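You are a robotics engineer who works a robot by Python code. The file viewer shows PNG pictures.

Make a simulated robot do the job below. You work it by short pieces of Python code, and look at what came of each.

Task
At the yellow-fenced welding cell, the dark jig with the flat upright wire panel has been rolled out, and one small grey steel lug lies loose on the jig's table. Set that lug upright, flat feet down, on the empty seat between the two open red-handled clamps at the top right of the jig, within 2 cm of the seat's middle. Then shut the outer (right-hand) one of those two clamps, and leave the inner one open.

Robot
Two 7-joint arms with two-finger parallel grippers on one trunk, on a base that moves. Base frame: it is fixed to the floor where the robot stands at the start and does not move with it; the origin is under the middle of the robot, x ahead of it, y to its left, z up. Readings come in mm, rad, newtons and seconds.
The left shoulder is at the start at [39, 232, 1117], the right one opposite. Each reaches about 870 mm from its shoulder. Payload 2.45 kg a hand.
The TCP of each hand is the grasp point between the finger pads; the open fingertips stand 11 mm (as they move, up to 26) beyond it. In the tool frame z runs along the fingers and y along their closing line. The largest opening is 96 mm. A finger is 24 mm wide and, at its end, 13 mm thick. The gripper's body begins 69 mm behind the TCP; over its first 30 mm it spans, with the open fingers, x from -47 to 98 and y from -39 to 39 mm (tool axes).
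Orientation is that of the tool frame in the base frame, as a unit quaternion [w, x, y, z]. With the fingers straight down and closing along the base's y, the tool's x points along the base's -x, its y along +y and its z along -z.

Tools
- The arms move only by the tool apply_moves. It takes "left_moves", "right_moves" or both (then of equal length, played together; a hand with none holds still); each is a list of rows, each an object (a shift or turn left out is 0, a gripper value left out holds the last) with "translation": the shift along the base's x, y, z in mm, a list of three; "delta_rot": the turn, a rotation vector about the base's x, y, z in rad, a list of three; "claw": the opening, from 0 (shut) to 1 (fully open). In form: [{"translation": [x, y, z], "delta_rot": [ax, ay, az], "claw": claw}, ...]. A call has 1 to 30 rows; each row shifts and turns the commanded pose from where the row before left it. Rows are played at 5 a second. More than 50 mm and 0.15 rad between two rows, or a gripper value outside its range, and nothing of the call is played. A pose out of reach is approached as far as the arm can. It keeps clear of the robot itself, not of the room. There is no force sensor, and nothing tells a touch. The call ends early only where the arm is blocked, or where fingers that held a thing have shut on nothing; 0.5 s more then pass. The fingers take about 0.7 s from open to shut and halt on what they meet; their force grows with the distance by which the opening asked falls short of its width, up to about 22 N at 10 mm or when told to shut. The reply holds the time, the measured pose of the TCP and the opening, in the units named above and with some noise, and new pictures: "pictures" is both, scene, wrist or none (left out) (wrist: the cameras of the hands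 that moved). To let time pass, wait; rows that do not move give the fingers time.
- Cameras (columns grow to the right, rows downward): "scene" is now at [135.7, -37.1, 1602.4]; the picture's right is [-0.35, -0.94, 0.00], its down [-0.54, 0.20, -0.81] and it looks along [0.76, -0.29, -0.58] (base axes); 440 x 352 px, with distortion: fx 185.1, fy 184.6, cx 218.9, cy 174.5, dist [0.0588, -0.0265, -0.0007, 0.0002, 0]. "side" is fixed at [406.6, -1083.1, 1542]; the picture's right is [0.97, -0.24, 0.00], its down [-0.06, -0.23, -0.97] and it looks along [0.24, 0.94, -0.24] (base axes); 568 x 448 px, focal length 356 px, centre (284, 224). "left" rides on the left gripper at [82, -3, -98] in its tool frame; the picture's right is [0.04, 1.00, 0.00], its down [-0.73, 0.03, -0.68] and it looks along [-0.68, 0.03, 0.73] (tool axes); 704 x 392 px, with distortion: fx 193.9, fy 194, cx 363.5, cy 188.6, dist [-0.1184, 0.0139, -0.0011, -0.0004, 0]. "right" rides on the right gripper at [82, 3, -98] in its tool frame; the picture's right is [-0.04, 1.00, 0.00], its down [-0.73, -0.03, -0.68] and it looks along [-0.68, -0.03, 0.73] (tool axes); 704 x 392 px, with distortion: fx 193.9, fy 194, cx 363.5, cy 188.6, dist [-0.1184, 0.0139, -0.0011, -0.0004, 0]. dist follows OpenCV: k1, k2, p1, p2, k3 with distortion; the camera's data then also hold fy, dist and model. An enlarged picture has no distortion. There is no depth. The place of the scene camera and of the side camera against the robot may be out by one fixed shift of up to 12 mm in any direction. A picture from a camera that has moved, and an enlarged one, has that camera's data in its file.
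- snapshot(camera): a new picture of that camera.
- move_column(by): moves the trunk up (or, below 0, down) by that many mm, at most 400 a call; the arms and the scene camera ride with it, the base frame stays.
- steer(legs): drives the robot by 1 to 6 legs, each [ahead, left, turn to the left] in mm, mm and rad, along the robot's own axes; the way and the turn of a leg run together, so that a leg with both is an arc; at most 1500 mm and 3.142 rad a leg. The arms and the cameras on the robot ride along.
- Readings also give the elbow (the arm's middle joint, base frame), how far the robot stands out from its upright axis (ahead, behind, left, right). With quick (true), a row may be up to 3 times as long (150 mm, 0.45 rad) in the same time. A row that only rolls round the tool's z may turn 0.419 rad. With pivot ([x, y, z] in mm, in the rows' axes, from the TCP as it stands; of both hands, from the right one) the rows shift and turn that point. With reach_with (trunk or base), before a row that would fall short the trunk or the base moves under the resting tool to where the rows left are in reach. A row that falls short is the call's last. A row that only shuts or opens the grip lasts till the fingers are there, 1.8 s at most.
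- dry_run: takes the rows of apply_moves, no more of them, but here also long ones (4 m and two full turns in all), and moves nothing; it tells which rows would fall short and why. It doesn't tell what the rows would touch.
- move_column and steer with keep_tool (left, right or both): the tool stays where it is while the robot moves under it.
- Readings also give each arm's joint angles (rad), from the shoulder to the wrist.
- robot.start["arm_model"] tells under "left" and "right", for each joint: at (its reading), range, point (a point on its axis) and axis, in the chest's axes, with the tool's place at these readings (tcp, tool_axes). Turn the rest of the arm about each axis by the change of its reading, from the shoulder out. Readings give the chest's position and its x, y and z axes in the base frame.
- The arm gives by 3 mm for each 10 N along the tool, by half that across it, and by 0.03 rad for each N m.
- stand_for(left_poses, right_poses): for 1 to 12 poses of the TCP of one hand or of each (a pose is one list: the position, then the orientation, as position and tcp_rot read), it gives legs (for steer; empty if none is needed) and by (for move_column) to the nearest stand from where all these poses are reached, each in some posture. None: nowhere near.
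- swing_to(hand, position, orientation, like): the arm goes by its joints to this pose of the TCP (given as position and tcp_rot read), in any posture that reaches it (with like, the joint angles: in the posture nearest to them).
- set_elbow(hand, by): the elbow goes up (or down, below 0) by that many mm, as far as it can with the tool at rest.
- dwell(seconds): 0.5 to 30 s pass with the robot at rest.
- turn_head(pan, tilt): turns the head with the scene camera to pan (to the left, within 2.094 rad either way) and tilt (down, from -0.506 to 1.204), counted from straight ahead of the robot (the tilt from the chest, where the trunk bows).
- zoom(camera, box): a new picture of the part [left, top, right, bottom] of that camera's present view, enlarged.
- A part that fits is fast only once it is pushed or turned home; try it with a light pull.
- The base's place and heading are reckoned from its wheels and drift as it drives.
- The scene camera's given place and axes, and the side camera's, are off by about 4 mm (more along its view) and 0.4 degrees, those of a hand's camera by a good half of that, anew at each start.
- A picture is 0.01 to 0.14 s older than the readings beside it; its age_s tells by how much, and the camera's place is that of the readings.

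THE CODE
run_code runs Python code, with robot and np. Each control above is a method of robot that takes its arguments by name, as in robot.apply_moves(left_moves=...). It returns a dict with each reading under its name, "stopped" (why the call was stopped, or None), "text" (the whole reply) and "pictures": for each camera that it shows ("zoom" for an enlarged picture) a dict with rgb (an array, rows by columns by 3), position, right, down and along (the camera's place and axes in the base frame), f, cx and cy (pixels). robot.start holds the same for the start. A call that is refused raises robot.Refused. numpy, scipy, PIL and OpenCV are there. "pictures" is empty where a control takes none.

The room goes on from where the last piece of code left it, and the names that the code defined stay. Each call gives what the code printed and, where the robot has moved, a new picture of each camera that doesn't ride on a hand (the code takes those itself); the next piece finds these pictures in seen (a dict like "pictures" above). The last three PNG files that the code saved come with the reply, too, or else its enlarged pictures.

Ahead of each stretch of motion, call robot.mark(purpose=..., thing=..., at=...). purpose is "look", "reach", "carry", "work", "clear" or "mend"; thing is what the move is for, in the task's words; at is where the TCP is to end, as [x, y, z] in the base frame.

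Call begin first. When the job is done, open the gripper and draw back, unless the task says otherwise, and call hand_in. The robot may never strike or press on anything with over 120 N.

Request:
begin()

```text
The code runs in /workdir/runs/start0.
time_s: 0.0
left_position: [474.8, 76.4, 999.5]
left_tcp_rot: [-0.001, -0.001, 1.0, 0.0]
left_width: 96.1
left_joint angles: [1.487, 0.412, -1.077, 1.761, 1.48, -2.012, 1.29]
left_elbow: [360.1, 343.4, 1074.4]
right_position: [395.5, -295.5, 998.2]
right_tcp_rot: [-0.002, 0.0, 1.0, 0.0]
right_width: 95.5
right_joint angles: [1.297, 1.073, -0.833, 2.149, -1.491, 2.011, -2.114]
right_elbow: [216.4, -523.8, 1072.5]
trunk travel left (down, up): [-285.0, 281.0]
robot x, y, heading: [-3.7, -1.1, -0.001]
stands out: [522.0, 275.0, 417.0, 604.0]
chest position: [24.2, -2.4, 1117.1]
chest axes: [[0.9957, 0.0001, -0.0931], [0.0, 1.0, 0.0015], [0.0931, -0.0015, 0.9957]]
head pan, tilt: [-0.36, 0.616]
at 0 s; pictures: scene, side
```

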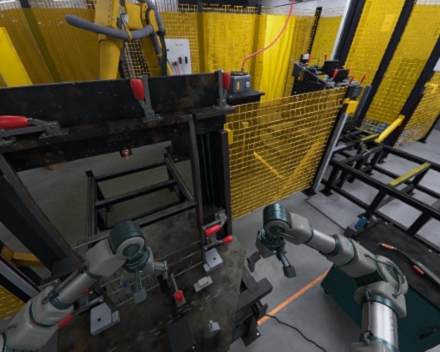

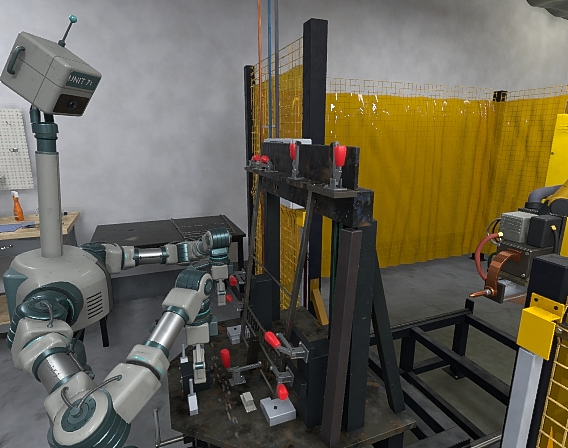

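```python
from PIL import Image
import cv2
def save(p,name,scale=1):
    im=Image.fromarray(p['rgb'])
    if scale!=1: im=im.resize((int(im.width*scale),int(im.height*scale)),Image.LANCZOS)
    im.save(name)
print(robot.start.keys())
print(robot.start['arm_model'])
s=robot.snapshot(camera='scene'); S0=s['pictures']['scene']; save(S0,'a.png',3)
s=robot.snapshot(camera='side'); D0=s['pictures']['side']; save(D0,'b.png',2.5)
print({k:v for k,v in S0.items() if k!='rgb'})
print({k:v for k,v in D0.items() if k!='rgb'})
```

```text
dict_keys(['stopped', 'text', 'time_s', 'left_position', 'left_tcp_rot', 'left_width', 'left_joint angles', 'left_elbow', 'right_position', 'right_tcp_rot', 'right_width', 'right_joint angles', 'right_elbow', 'trunk travel left (down, up)', 'robot x, y, heading', 'stands out', 'chest position', 'chest axes', 'head pan, tilt', 'pictures', 'arm_model'])
{'left': {'at': [1.4865, 0.41207, -1.07704, 1.76139, 1.48091, -2.01271, 1.28997], 'range': [[-1.15192, 2.96706], [-0.40143, 2.56563], [-2.56563, 2.56563], [0.03491, 2.51327], [-2.86234, 2.86234], [-2.00713, 2.00713], [-3.00197, 3.00197]], 'point': [[15.2, 163.1, 0.7], [15.2, 234.1, 0.6], [109.2, 275.3, -7.0], [340.5, 346.9, -11.2], [391.2, 266.3, 34.9], [436.3, 79.4, 132.2], [441.6, 79.3, 77.4]], 'axis': [[-0.0001, -1.0, 0.0015], [0.0799, 0.0015, 0.9968], [-0.9134, -0.4002, 0.0738], [0.1187, -0.4357, -0.8922], [-0.2092, 0.8675, -0.4514], [-0.956, -0.2784, -0.092], [-0.0962, 0.0016, 0.9954]], 'slides': [False, False, False, False, False, False, False], 'tcp': [456.2, 79.0, -73.5], 'tool_axes': [[-0.9954, -0.0013, -0.0962], [-0.0011, 1.0, -0.0018], [0.0962, -0.0016, -0.9954]]}, 'right': {'at': [1.29661, 1.07373, -0.83182, 2.14902, -1.48999, 2.01027, -2.11272], 'range': [[-1.15192, 2.96706], [-0.40143, 2.56563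], [-2.56563, 2.56563], [0.03491, 2.51327], [-2.86234, 2.86234], [-2.00713, 2.00713], [-3.00197, 3.00197]], 'point': [[15.1, -159.7, 1.2], [15.1, -230.7, 1.3], [62.4, -321.2, -11.7], [197.3, -521.7, -27.5], [265.4, -459.6, 24.6], [356.7, -292.4, 125.1], [362.0, -292.5, 70.4]], 'axis': [[-0.0001, -1.0, 0.0015], [-0.2667, -0.0014, -0.9638], [0.4595, -0.8792, -0.1258], [-0.3735, -0.3198, 0.8708], [0.4238, 0.7762, 0.4668], [-0.8526, 0.5158, -0.0836], [0.0963, -0.0022, -0.9954]], 'slides': [False, False, False, False, False, False, False], 'tcp': [376.6, -292.8, -80.5], 'tool_axes': [[-0.9954, 0.0, -0.0963], [0.0002, 1.0, -0.0022], [0.0963, -0.0022, -0.9954]]}}
{'position': array([ 135.7,  -37.1, 1602.4]), 'right': array([-3.52e-01, -9.36e-01,  1.00e-04]), 'down': array([-0.5445,  0.2047, -0.8134]), 'along': array([ 0.7613, -0.2864, -0.5817]), 'f': 185.1, 'cx': 218.9, 'cy': 174.5, 'fy': 184.6, 'dist': array([ 0.0588, -0.0265, -0.0007,  0.0002,  0.    ]), 'model': 'radial', 'age_s': 0.02}
{'position': array([  406.6, -1083.1,  1542. ]), 'right': array([ 0.9701, -0.2427,  0.    ]), 'down': array([-0.0579, -0.2314, -0.9711]), 'along': array([ 0.2357,  0.9421, -0.2385]), 'f': 355.6, 'cx': 284.0, 'cy': 224.0, 'age_s': 0.102}
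at 0 s; pictures: a.png, b.png
```

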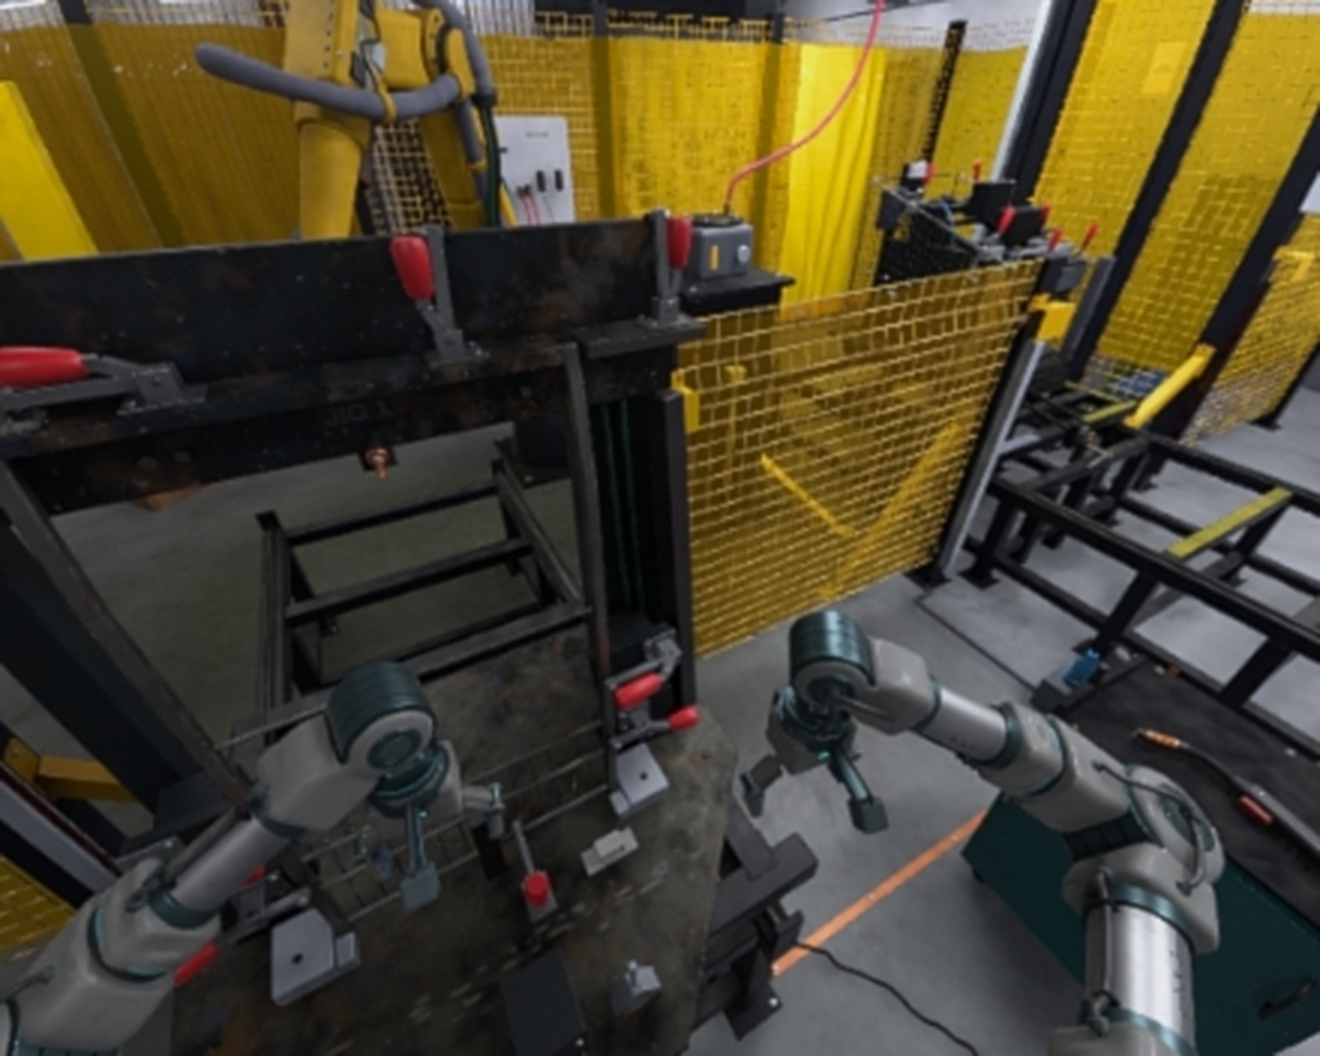

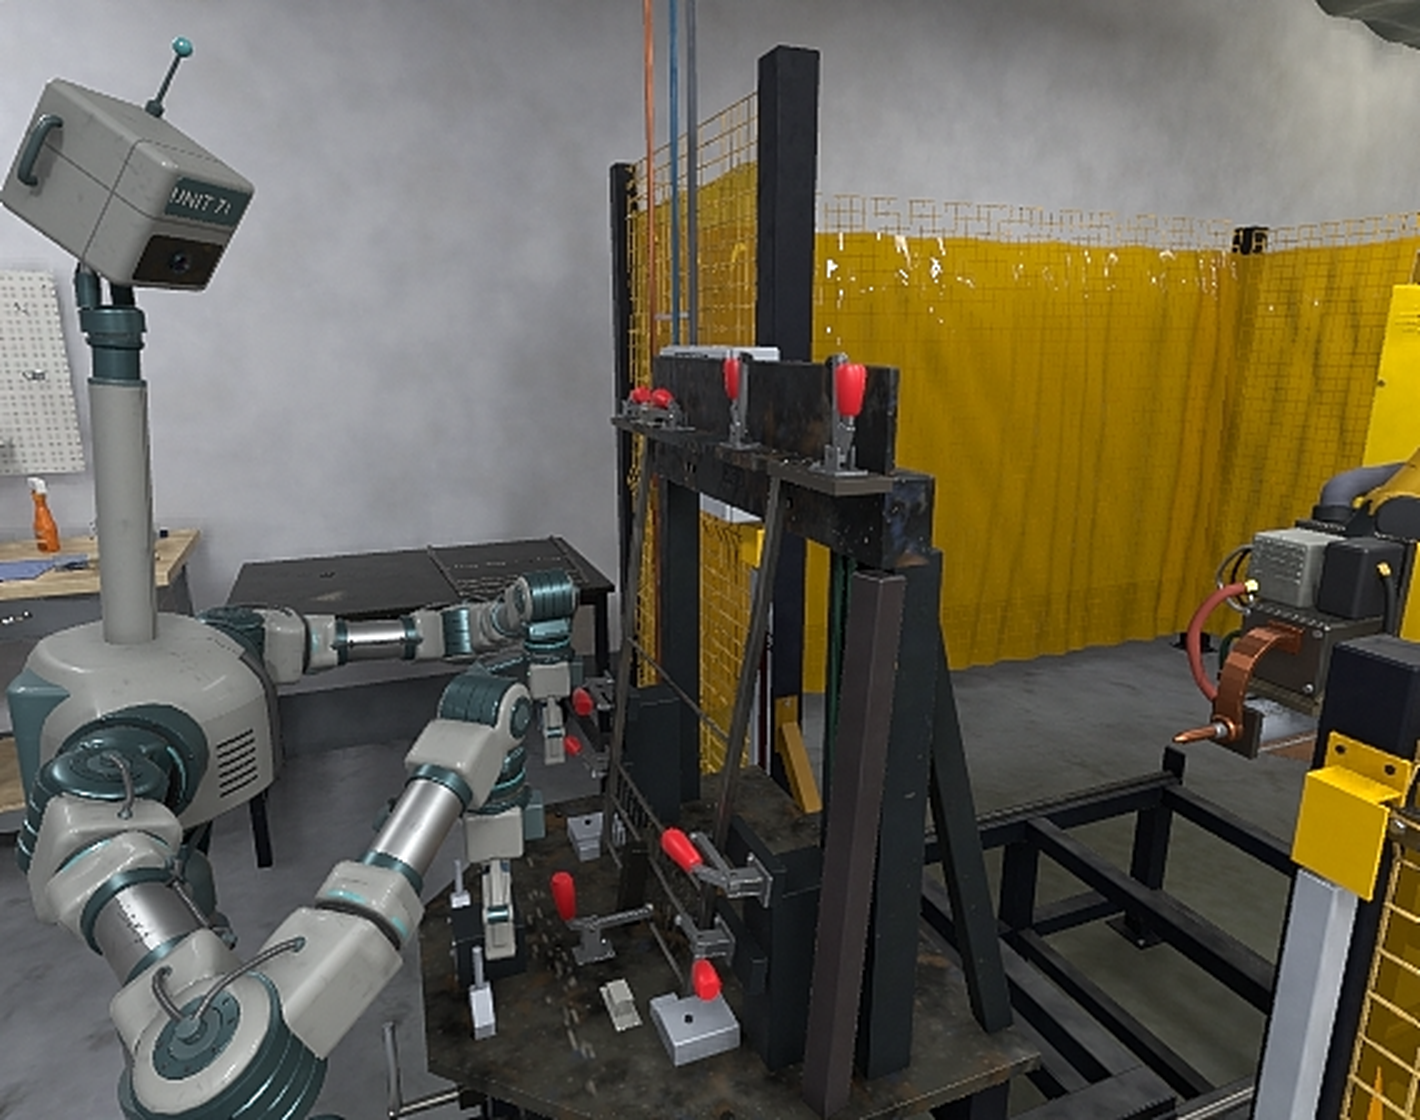

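```python
def zoom(cam,box,name=None,scale=1):
    r=robot.zoom(camera=cam,box=box); p=r['pictures']['zoom']
    if name: save(p,name,scale)
    return p
Z1=zoom('scene',[175,258,235,306],'a.png',2)
Z2=zoom('side',[215,372,290,432],'b.png',2)
Z3=zoom('scene',[120,55,250,145],'c.png',2)
for z in (Z1,Z2,Z3): print(z['rgb'].shape,{k:v for k,v in z.items() if k!='rgb'})
```

```text
(351, 440, 3) {'position': array([ 135.7,  -37.1, 1602.4]), 'right': array([-3.52e-01, -9.36e-01,  1.00e-04]), 'down': array([-0.5445,  0.2047, -0.8134]), 'along': array([ 0.7613, -0.2864, -0.5817]), 'f': 1373.2, 'cx': 321.6, 'cy': -610.4, 'age_s': 0.02}
(448, 568, 3) {'position': array([  406.6, -1083.1,  1542. ]), 'right': array([ 0.9701, -0.2427,  0.    ]), 'down': array([-0.0579, -0.2314, -0.9711]), 'along': array([ 0.2357,  0.9421, -0.2385]), 'f': 2654.8, 'cx': 519.2, 'cy': -1105.1, 'age_s': 0.102}
(351, 440, 3) {'position': array([ 135.7,  -37.1, 1602.4]), 'right': array([-3.52e-01, -9.36e-01,  1.00e-04]), 'down': array([-0.5445,  0.2047, -0.8134]), 'along': array([ 0.7613, -0.2864, -0.5817]), 'f': 634.3, 'cx': 333.7, 'cy': 426.0, 'age_s': 0.02}
at 0 s; pictures: a.png, b.png, c.png
```

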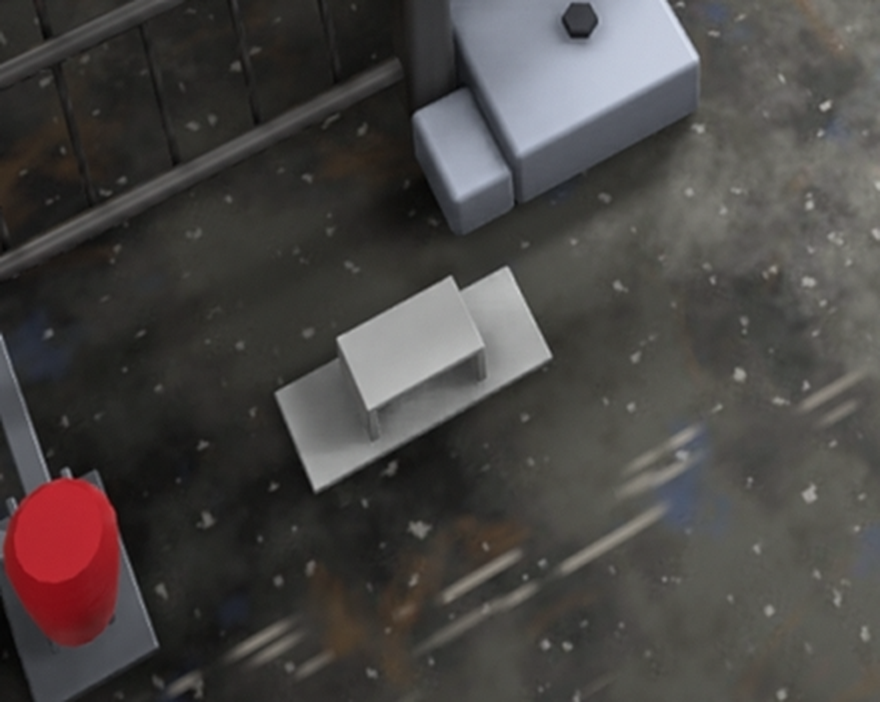

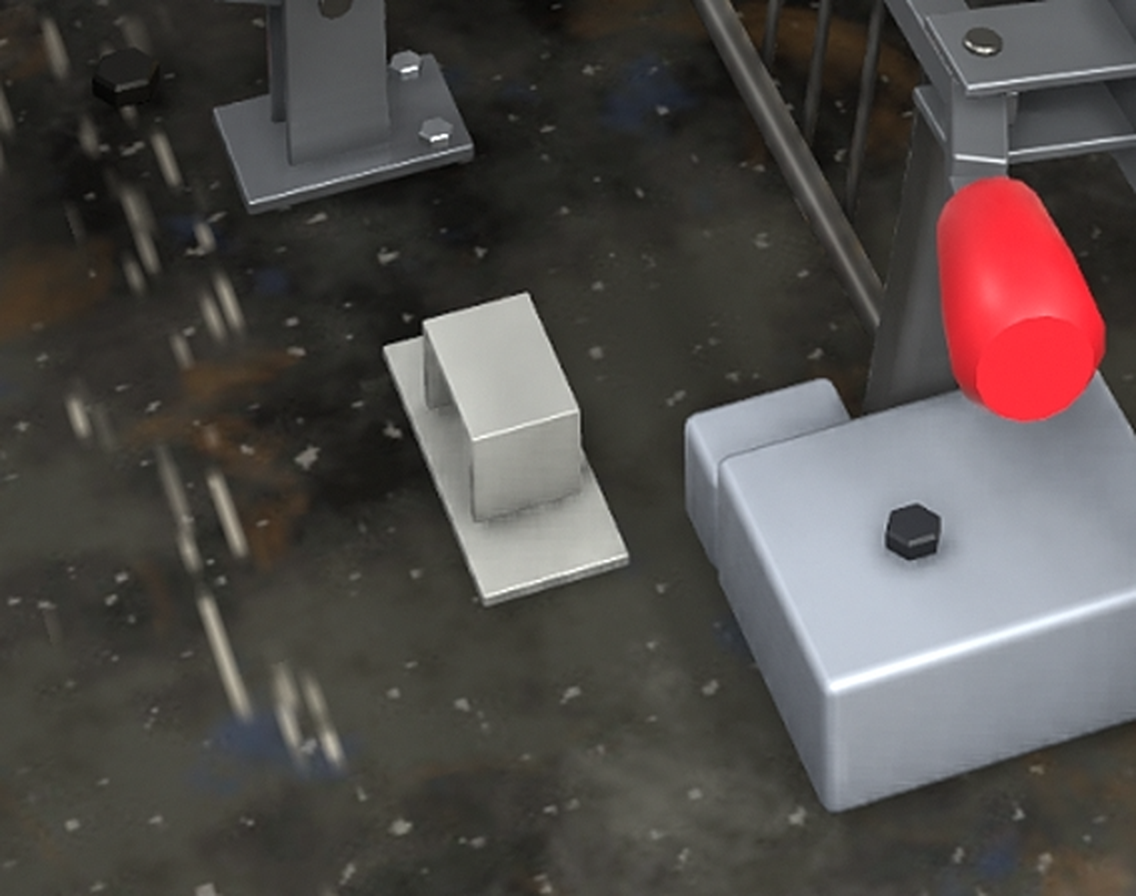

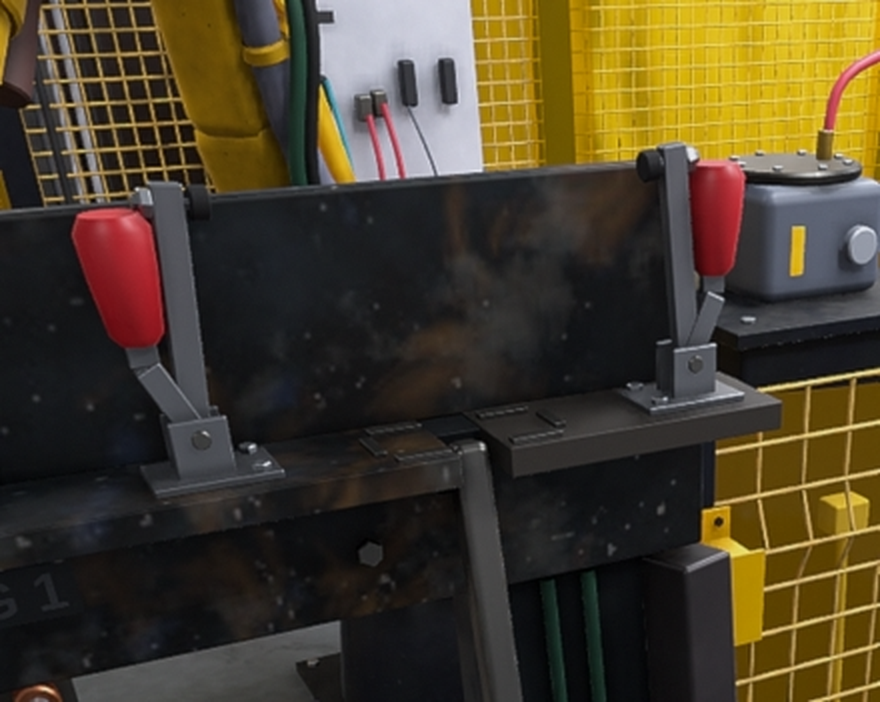

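```python
Z4=zoom('scene',[165,95,215,135],'a.png',2.5)
Z5=zoom('side',[285,135,365,205],'b.png',2.2)
Z6=zoom('scene',[195,65,255,120],'c.png',2.5)
for z in (Z4,Z5,Z6): print(z['rgb'].shape,{k:v for k,v in z.items() if k in('f','cx','cy')})
```

```text
(351, 440, 3) {'f': 1641.9, 'cx': 474.5, 'cy': 699.1}
(448, 568, 3) {'f': 2275.6, 'cx': 21.6, 'cy': 569.6}
(351, 440, 3) {'f': 1211.8, 'cx': 180.4, 'cy': 705.7}
at 0 s; pictures: a.png, b.png, c.png
```

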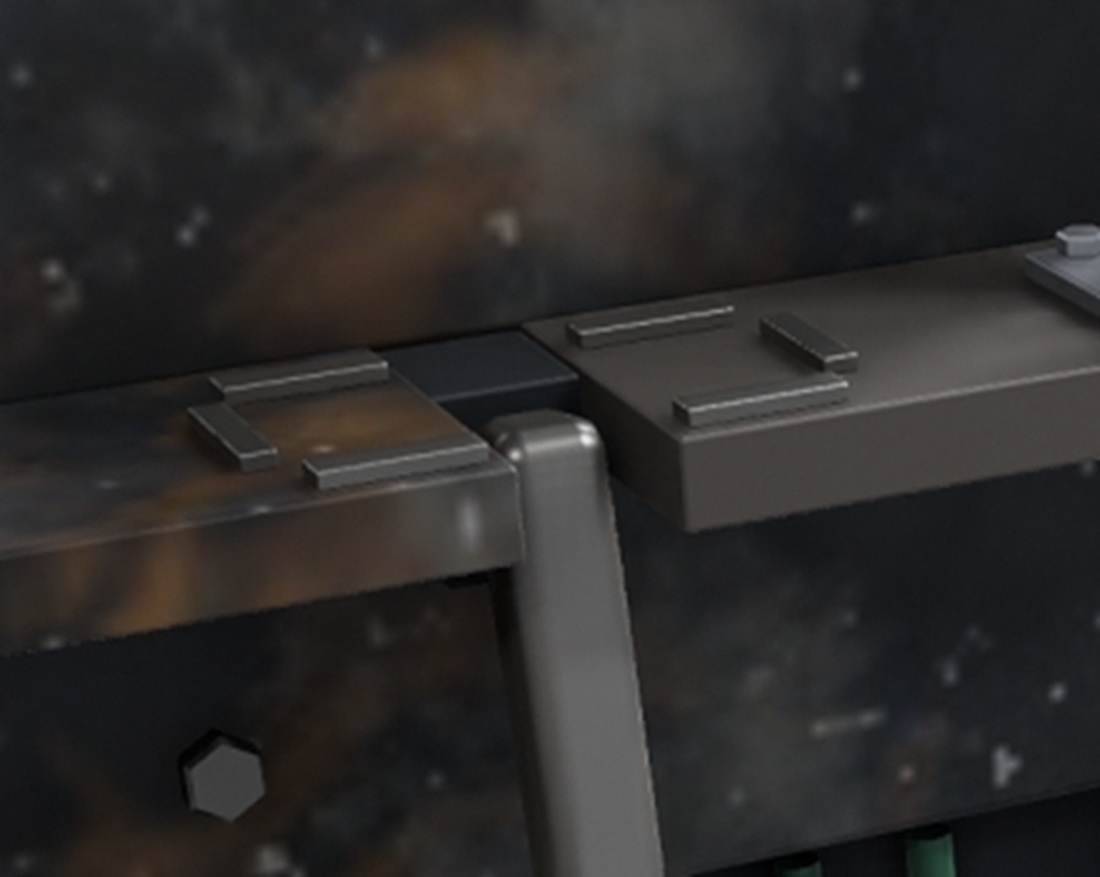

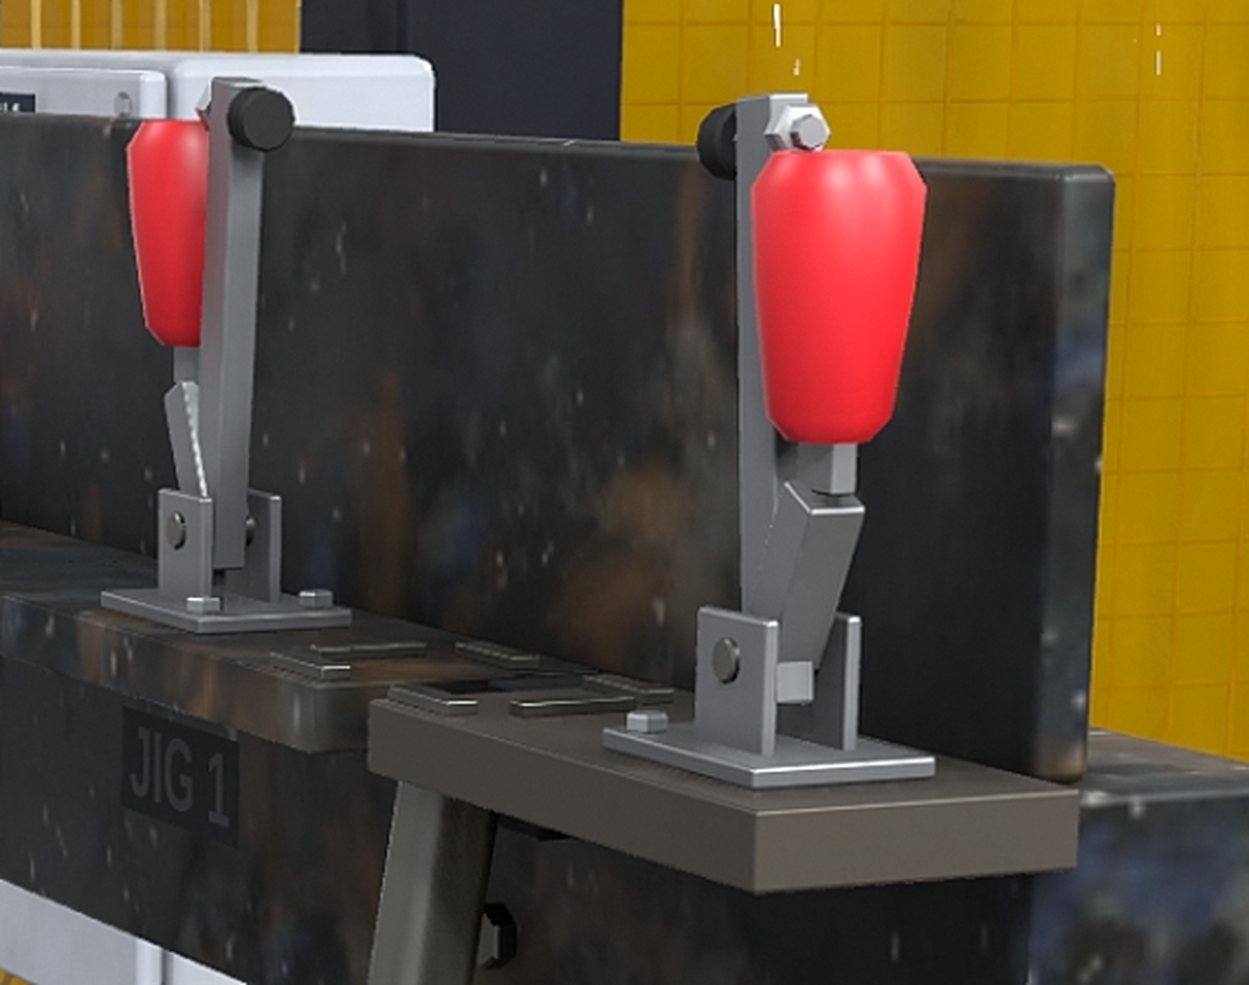

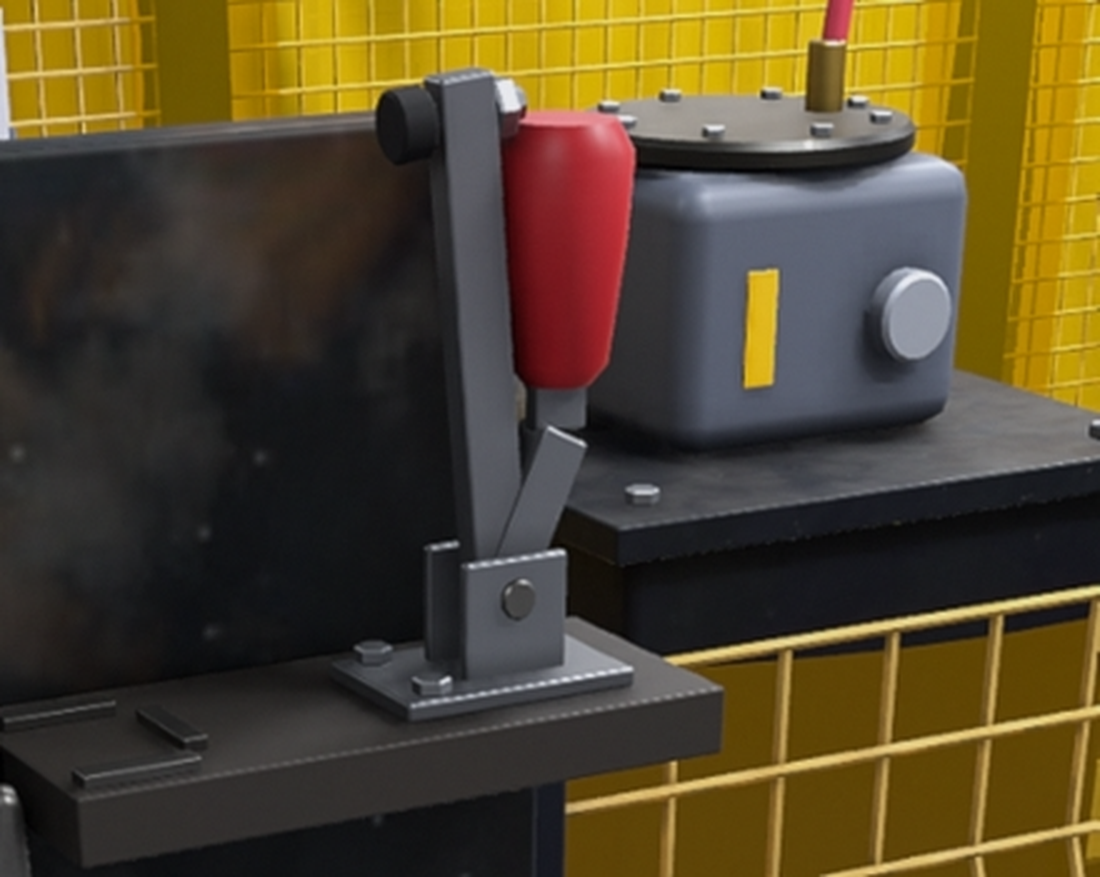

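```python
Z7=zoom('scene',[0,95,80,160],'a.png',2.5)
Z8=zoom('side',[238,145,288,185],'b.png',2.2)
r=robot.snapshot(camera='right'); save(r['pictures']['right'],'c.png',2)
print(r['text'])
```

```text
taken
at 0 s; pictures: a.png, b.png, c.png
```

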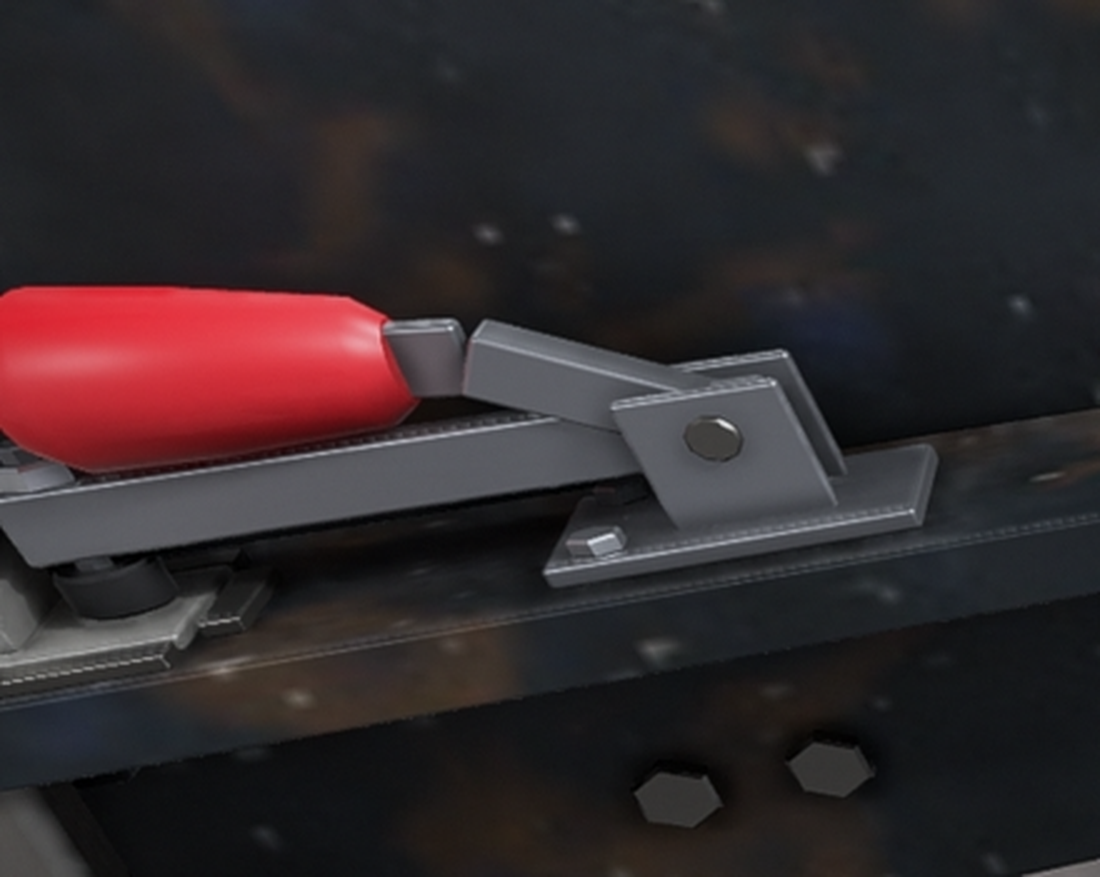

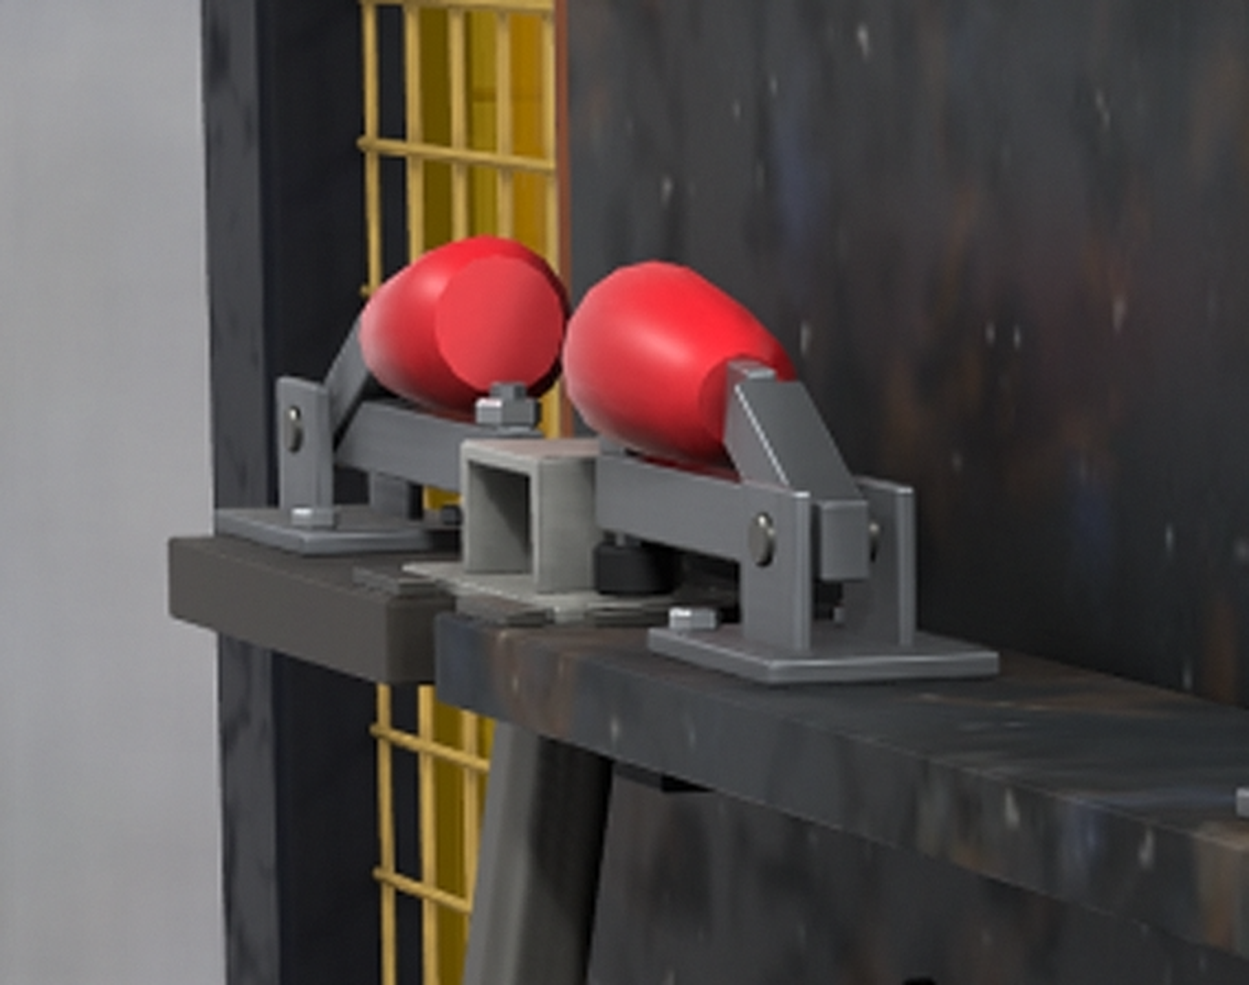

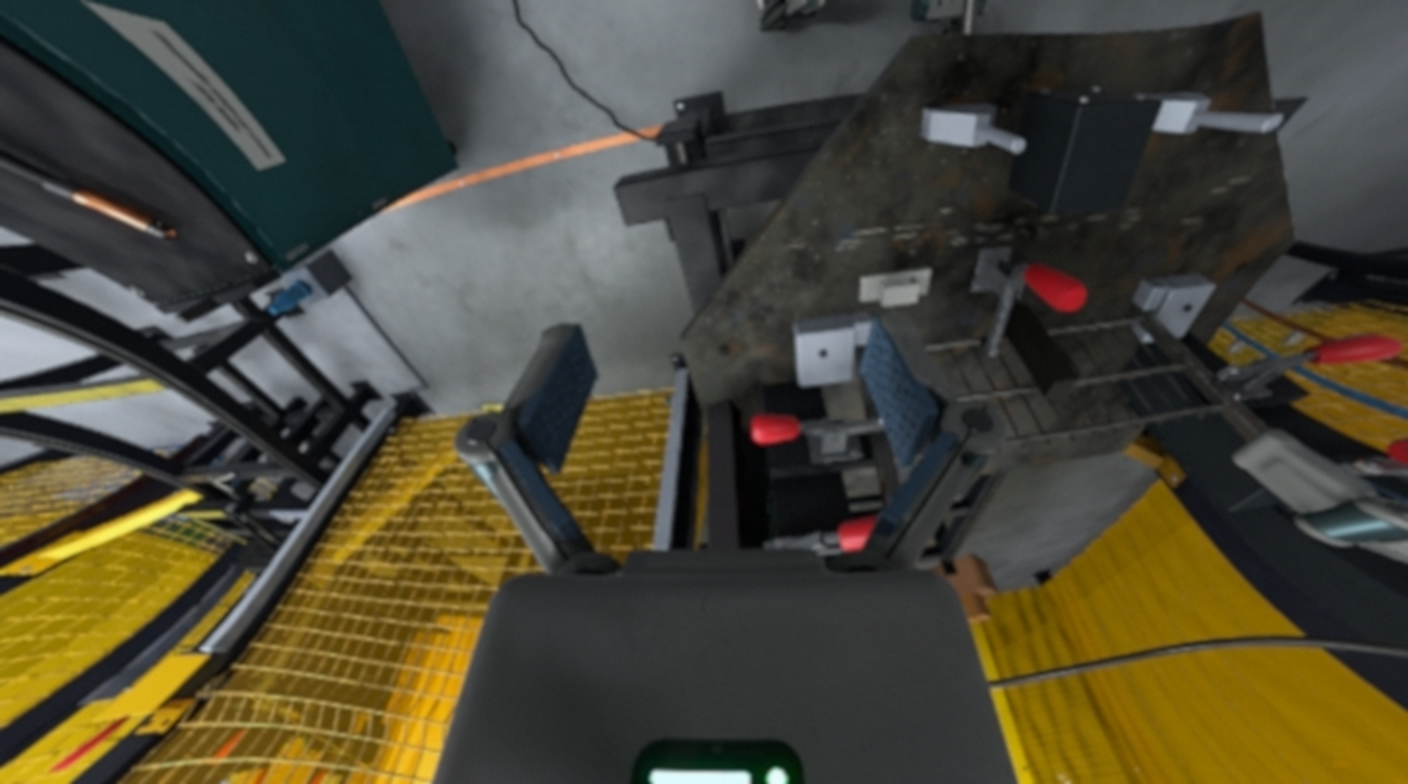

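```python
np.set_printoptions(precision=1,suppress=True)
def ray(p,u,v,s=1):
    u=(u+0.5)/s-0.5 if False else u/s; v=v/s
    if 'dist' in p and p.get('dist') is not None:
        K=np.array([[p['f'],0,p['cx']],[0,p.get('fy',p['f']),p['cy']],[0,0,1]])
        x,y=cv2.undistortPointsIter(np.array([[[u,v]]],float),K,np.array(p['dist'],float),None,None,(3,100,1e-9))[0,0]
    else:
        x=(u-p['cx'])/p['f']; y=(v-p['cy'])/p['f']
    d=p['right']*x+p['down']*y+p['along']
    return np.array(p['position'],float),d/np.linalg.norm(d)
def tri(*rays):
    A=np.zeros((3,3));b=np.zeros(3)
    for o,d in rays:
        M=np.eye(3)-np.outer(d,d);A+=M;b+=M@o
    X=np.linalg.solve(A,b)
    return X,[round(float(np.linalg.norm(np.cross(X-o,d))),1) for o,d in rays]
def onz(r,z):
    o,d=r; return o+d*(z-o[2])/d[2]
def proj(p,X,s=1):
    v=np.array(X,float)-p['position']; x=v@p['right']/(v@p['along']); y=v@p['down']/(v@p['along'])
    if p.get('dist') is not None:
        k1,k2,p1,p2,k3=p['dist']; r2=x*x+y*y; k=1+k1*r2+k2*r2*r2+k3*r2**3
        x,y=x*k+2*p1*x*y+p2*(r2+2*x*x), y*k+p1*(r2+2*y*y)+2*p2*x*y
    return np.array([(x*p['f']+p['cx'])*s,(y*p.get('fy',p['f'])+p['cy'])*s])
pairs={'base LF':((315,490),(384,347)),'base RF':((551,355),(484,598)),'base RB':((507,267),(628,556)),
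'top LF':((368,408),(424,322)),'top LB':((337,338),(527,293)),'top RB':((451,277),(578,409)),'top RF':((484,344),(472,440))}
L={}
for k,(a,b) in pairs.items():
    L[k],e=tri(ray(Z1,*a,2),ray(Z2,*b,2)); print(k,L[k],e)
print('bolt',tri(ray(Z1,580,18,2),ray(Z2,913,523,2)))
pairs={'shelf RF top':((722,689),(757,812)),'shelf RF bot':((720,750),(756,892)),'shelf LF top':((78,797),(370,703)),'shelf LF bot':((83,866),(369,769)),
'shelf RB top':((577,617),(1078,790)),
'pin':((519,598),(725,660)),'base RF':((632,668),(755,769)),'base LF':((410,708),(604,731)),'handle top':((566,118),(838,153)),'handle bot':((556,385),(823,438)),'arm top':((460,74),(771,97)),'cheek RF':((566,550),(765,624)),'cheek LF':((466,565),(699,607))}
C={}
for k,(a,b) in pairs.items():
    C[k],e=tri(ray(Z6,*a,2.5),ray(Z5,*b,2.2)); print(k,C[k],e)
ZR=zoom('right',[410,115,490,165],'a.png',2); print(ZR['rgb'].shape)
```

```text
base LF [511.6 -75.8 716.4] [1.9, 1.9]
base RF [ 522.7 -153.7  716.1] [2.3, 2.3]
base RB [ 553.2 -149.3  715.9] [1.8, 1.8]
top LF [518.5 -95.4 737.2] [2.1, 2.1]
top LB [541.2 -92.1 737.2] [1.9, 1.9]
top RB [ 546.3 -129.6  737.2] [1.8, 1.8]
top RF [ 523.6 -133.1  737.3] [2.2, 2.2]
bolt (array([ 604.7, -192.4,  749.5]), [1.7, 1.7])
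shelf RF top [ 719.1 -317.1 1416.5] [0.7, 0.7]
shelf RF bot [ 719.3 -317.5 1403.4] [1.0, 1.0]
shelf LF top [ 698.  -173.1 1416.7] [0.7, 0.7]
shelf LF bot [ 697.9 -173.  1403.7] [0.4, 0.4]
shelf RB top [ 780.  -309.6 1416.7] [0.6, 0.6]
pin [ 729.2 -275.2 1436.2] [0.7, 0.7]
base RF [ 725.6 -299.3 1420.8] [0.7, 0.7]
base LF [ 717.8 -247.3 1420.4] [0.5, 0.5]
handle top [ 741.  -288.3 1521.2] [0.1, 0.1]
handle bot [ 740.6 -287.1 1474.1] [0.0, 0.0]
arm top [ 738.  -265.4 1529.9] [0.1, 0.1]
cheek RF [ 731.8 -286.5 1443.8] [0.9, 0.9]
cheek LF [ 728.7 -263.4 1443.9] [0.5, 0.5]
(390, 704, 3)
at 0 s; pictures: a.png
```

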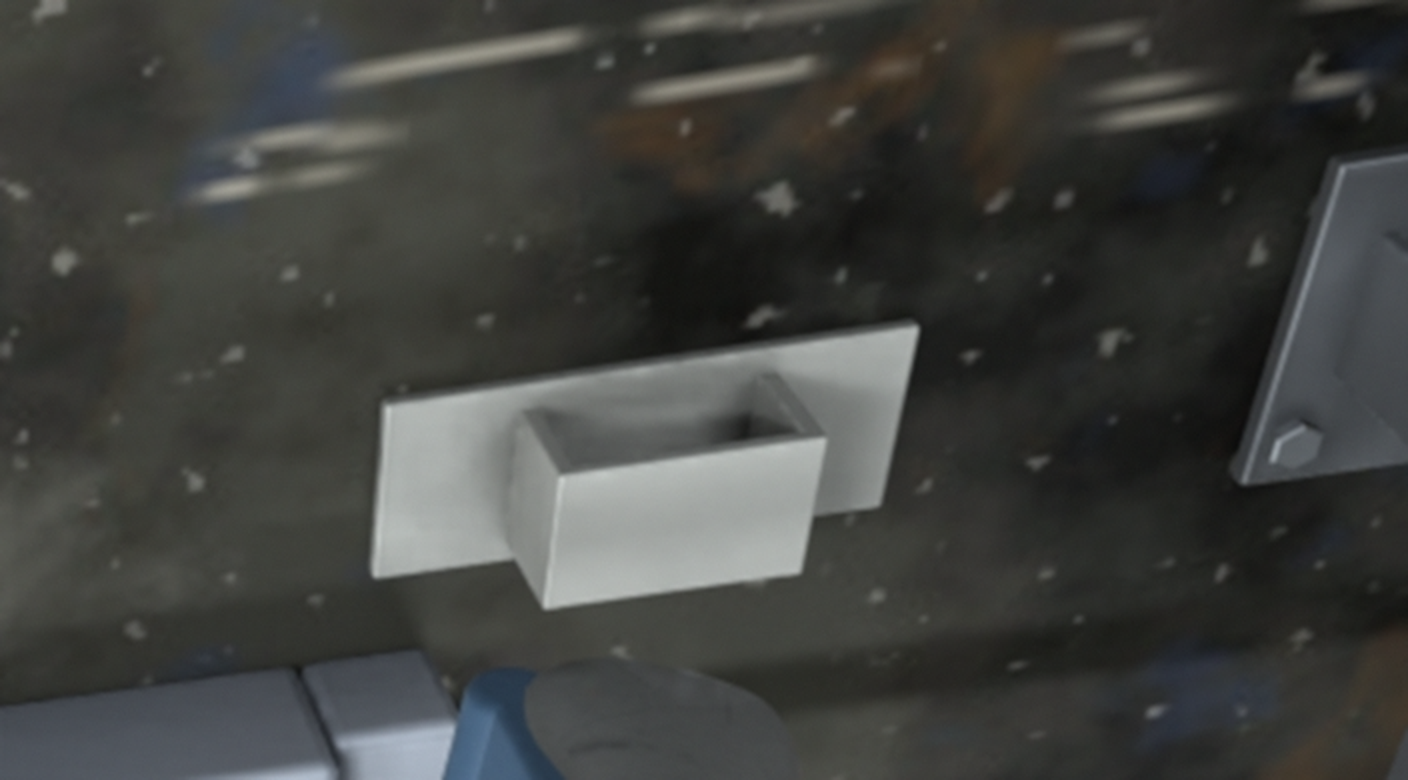

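```python
pr={'base LF':(917,325),'base RF':(385,405),'base RB':(373,576),'top LF':(825,437),'top LB':(802,571),'top RB':(546,608),'top RF':(562,476)}
ps={'base LF':((315,490),(384,347)),'base RF':((551,355),(484,598)),'base RB':((507,267),(628,556)),
'top LF':((368,408),(424,322)),'top LB':((337,338),(527,293)),'top RB':((451,277),(578,409)),'top RF':((484,344),(472,440))}
for k in pr:
    a=ray(Z1,*ps[k][0],2);b=ray(Z2,*ps[k][1],2);c=ray(ZR,*pr[k],2)
    print(k,L[k],'| sc+r',*tri(a,c),'| side+r',*tri(b,c),'| onz',onz(c,L[k][2]))
# seat ribs (top surfaces about 2 mm above shelf)
for n,pts in {'Lend':[(189,410),(222,403),(277,451),(243,457)],'Lback':[(209,375),(370,351),(388,364),(222,387)],'Lfront':[(303,461),(470,437),(488,449),(319,474)],
 'Rback':[(568,325),(718,300),(734,308),(581,333)],'Rend':[(760,319),(790,313),(858,353),(828,358)],'Rfront':[(673,399),(829,372),(847,382),(689,409)]}.items():
    print(n,[onz(ray(Z4,*p,2.5),1418.6) for p in pts])
print('shelf pts',onz(ray(Z4,681,437,2.5),1416.6),onz(ray(Z4,523,325,2.5),1416.6),onz(ray(Z4,517,470,2.5),1416.6))
r=robot.snapshot(camera='left'); save(r['pictures']['left'],'c.png',2)
```

```text
base LF [511.6 -75.8 716.4] | sc+r [512.6 -75.3 717.5] [0.5, 0.5] | side+r [510.8 -76.3 717.2] [1.5, 1.5] | onz [512.7 -74.7 716.4]
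base RF [ 522.7 -153.7  716.1] | sc+r [ 522.7 -152.7  718.8] [1.2, 1.2] | side+r [ 522.  -152.1  714.8] [1.5, 1.5] | onz [ 522.8 -151.7  716.1]
base RB [ 553.2 -149.3  715.9] | sc+r [ 553.1 -148.4  718.2] [1.0, 1.0] | side+r [ 552.7 -147.8  714.7] [1.3, 1.3] | onz [ 553.4 -147.4  715.9]
top LF [518.5 -95.4 737.2] | sc+r [519.4 -94.7 738.3] [0.9, 0.9] | side+r [517.5 -95.4 737.3] [1.4, 1.4] | onz [519.  -94.2 737.2]
top LB [541.2 -92.1 737.2] | sc+r [541.8 -91.4 738.5] [0.8, 0.8] | side+r [540.4 -91.7 737.2] [1.3, 1.3] | onz [541.7 -90.7 737.2]
top RB [ 546.3 -129.6  737.2] | sc+r [ 546.5 -128.8  739. ] [0.9, 0.9] | side+r [ 545.7 -128.6  736.6] [1.3, 1.3] | onz [ 546.7 -128.   737.2]
top RF [ 523.6 -133.1  737.3] | sc+r [ 523.7 -132.2  739.6] [1.1, 1.1] | side+r [ 522.9 -131.7  736.3] [1.5, 1.5] | onz [ 523.9 -131.1  737.3]
Lend [array([ 730.3, -110.1, 1418.6]), array([ 731.8, -115. , 1418.6]), array([ 708. , -118.4, 1418.6]), array([ 707.2, -113.6, 1418.6])]
Lback [array([ 745.3, -115.4, 1418.6]), array([ 748.4, -139.5, 1418.6]), array([ 741.4, -140.7, 1418.6]), array([ 739.1, -116.2, 1418.6])]
Lfront [array([ 702.6, -121. , 1418.6]), array([ 704.6, -144.7, 1418.6]), array([ 698.7, -145.9, 1418.6]), array([ 696.4, -122. , 1418.6])]
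Rback [array([ 750.7, -169.8, 1418.6]), array([ 755.1, -194.1, 1418.6]), array([ 750.2, -195.3, 1418.6]), array([ 746.1, -170.6, 1418.6])]
Rend [array([ 743.5, -197.4, 1418.6]), array([ 744.8, -202.5, 1418.6]), array([ 722.3, -206.3, 1418.6]), array([ 721.6, -201.5, 1418.6])]
Rfront [array([ 711. , -175.4, 1418.6]), array([ 715.1, -199.8, 1418.6]), array([ 709.8, -200.9, 1418.6]), array([ 705.8, -176.4, 1418.6])]
shelf pts [ 700.4 -173.6 1416.6] [ 759.8 -164.8 1416.6] [ 694.6 -148.8 1416.6]
at 0 s; pictures: c.png
```

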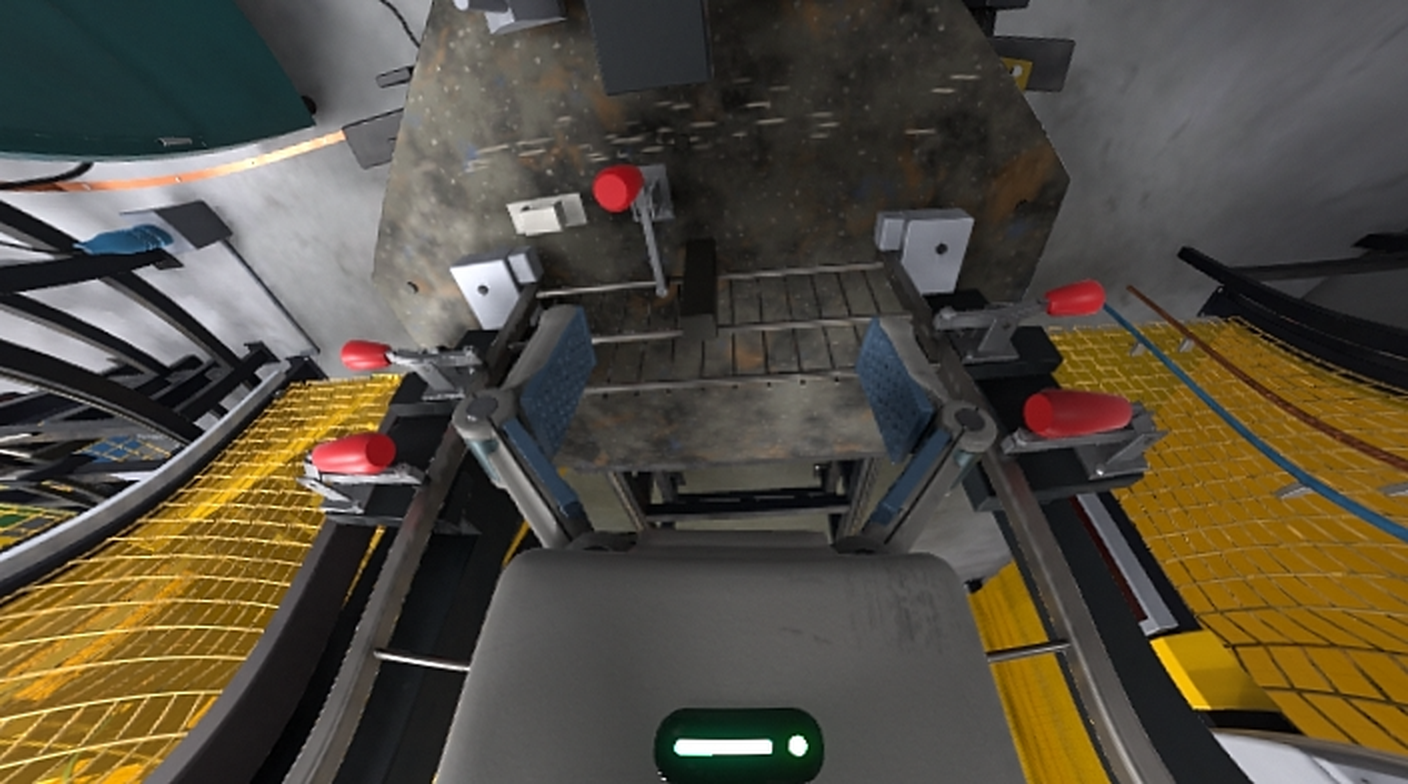

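```python
Z9=zoom('side',[160,310,320,436],'a.png',2.2)
Z10=zoom('scene',[135,205,265,351],'b.png',2.8)
Z11=zoom('side',[130,262,270,392],'c.png',2.2)
```

```text
at 0 s; pictures: a.png, b.png, c.png
```

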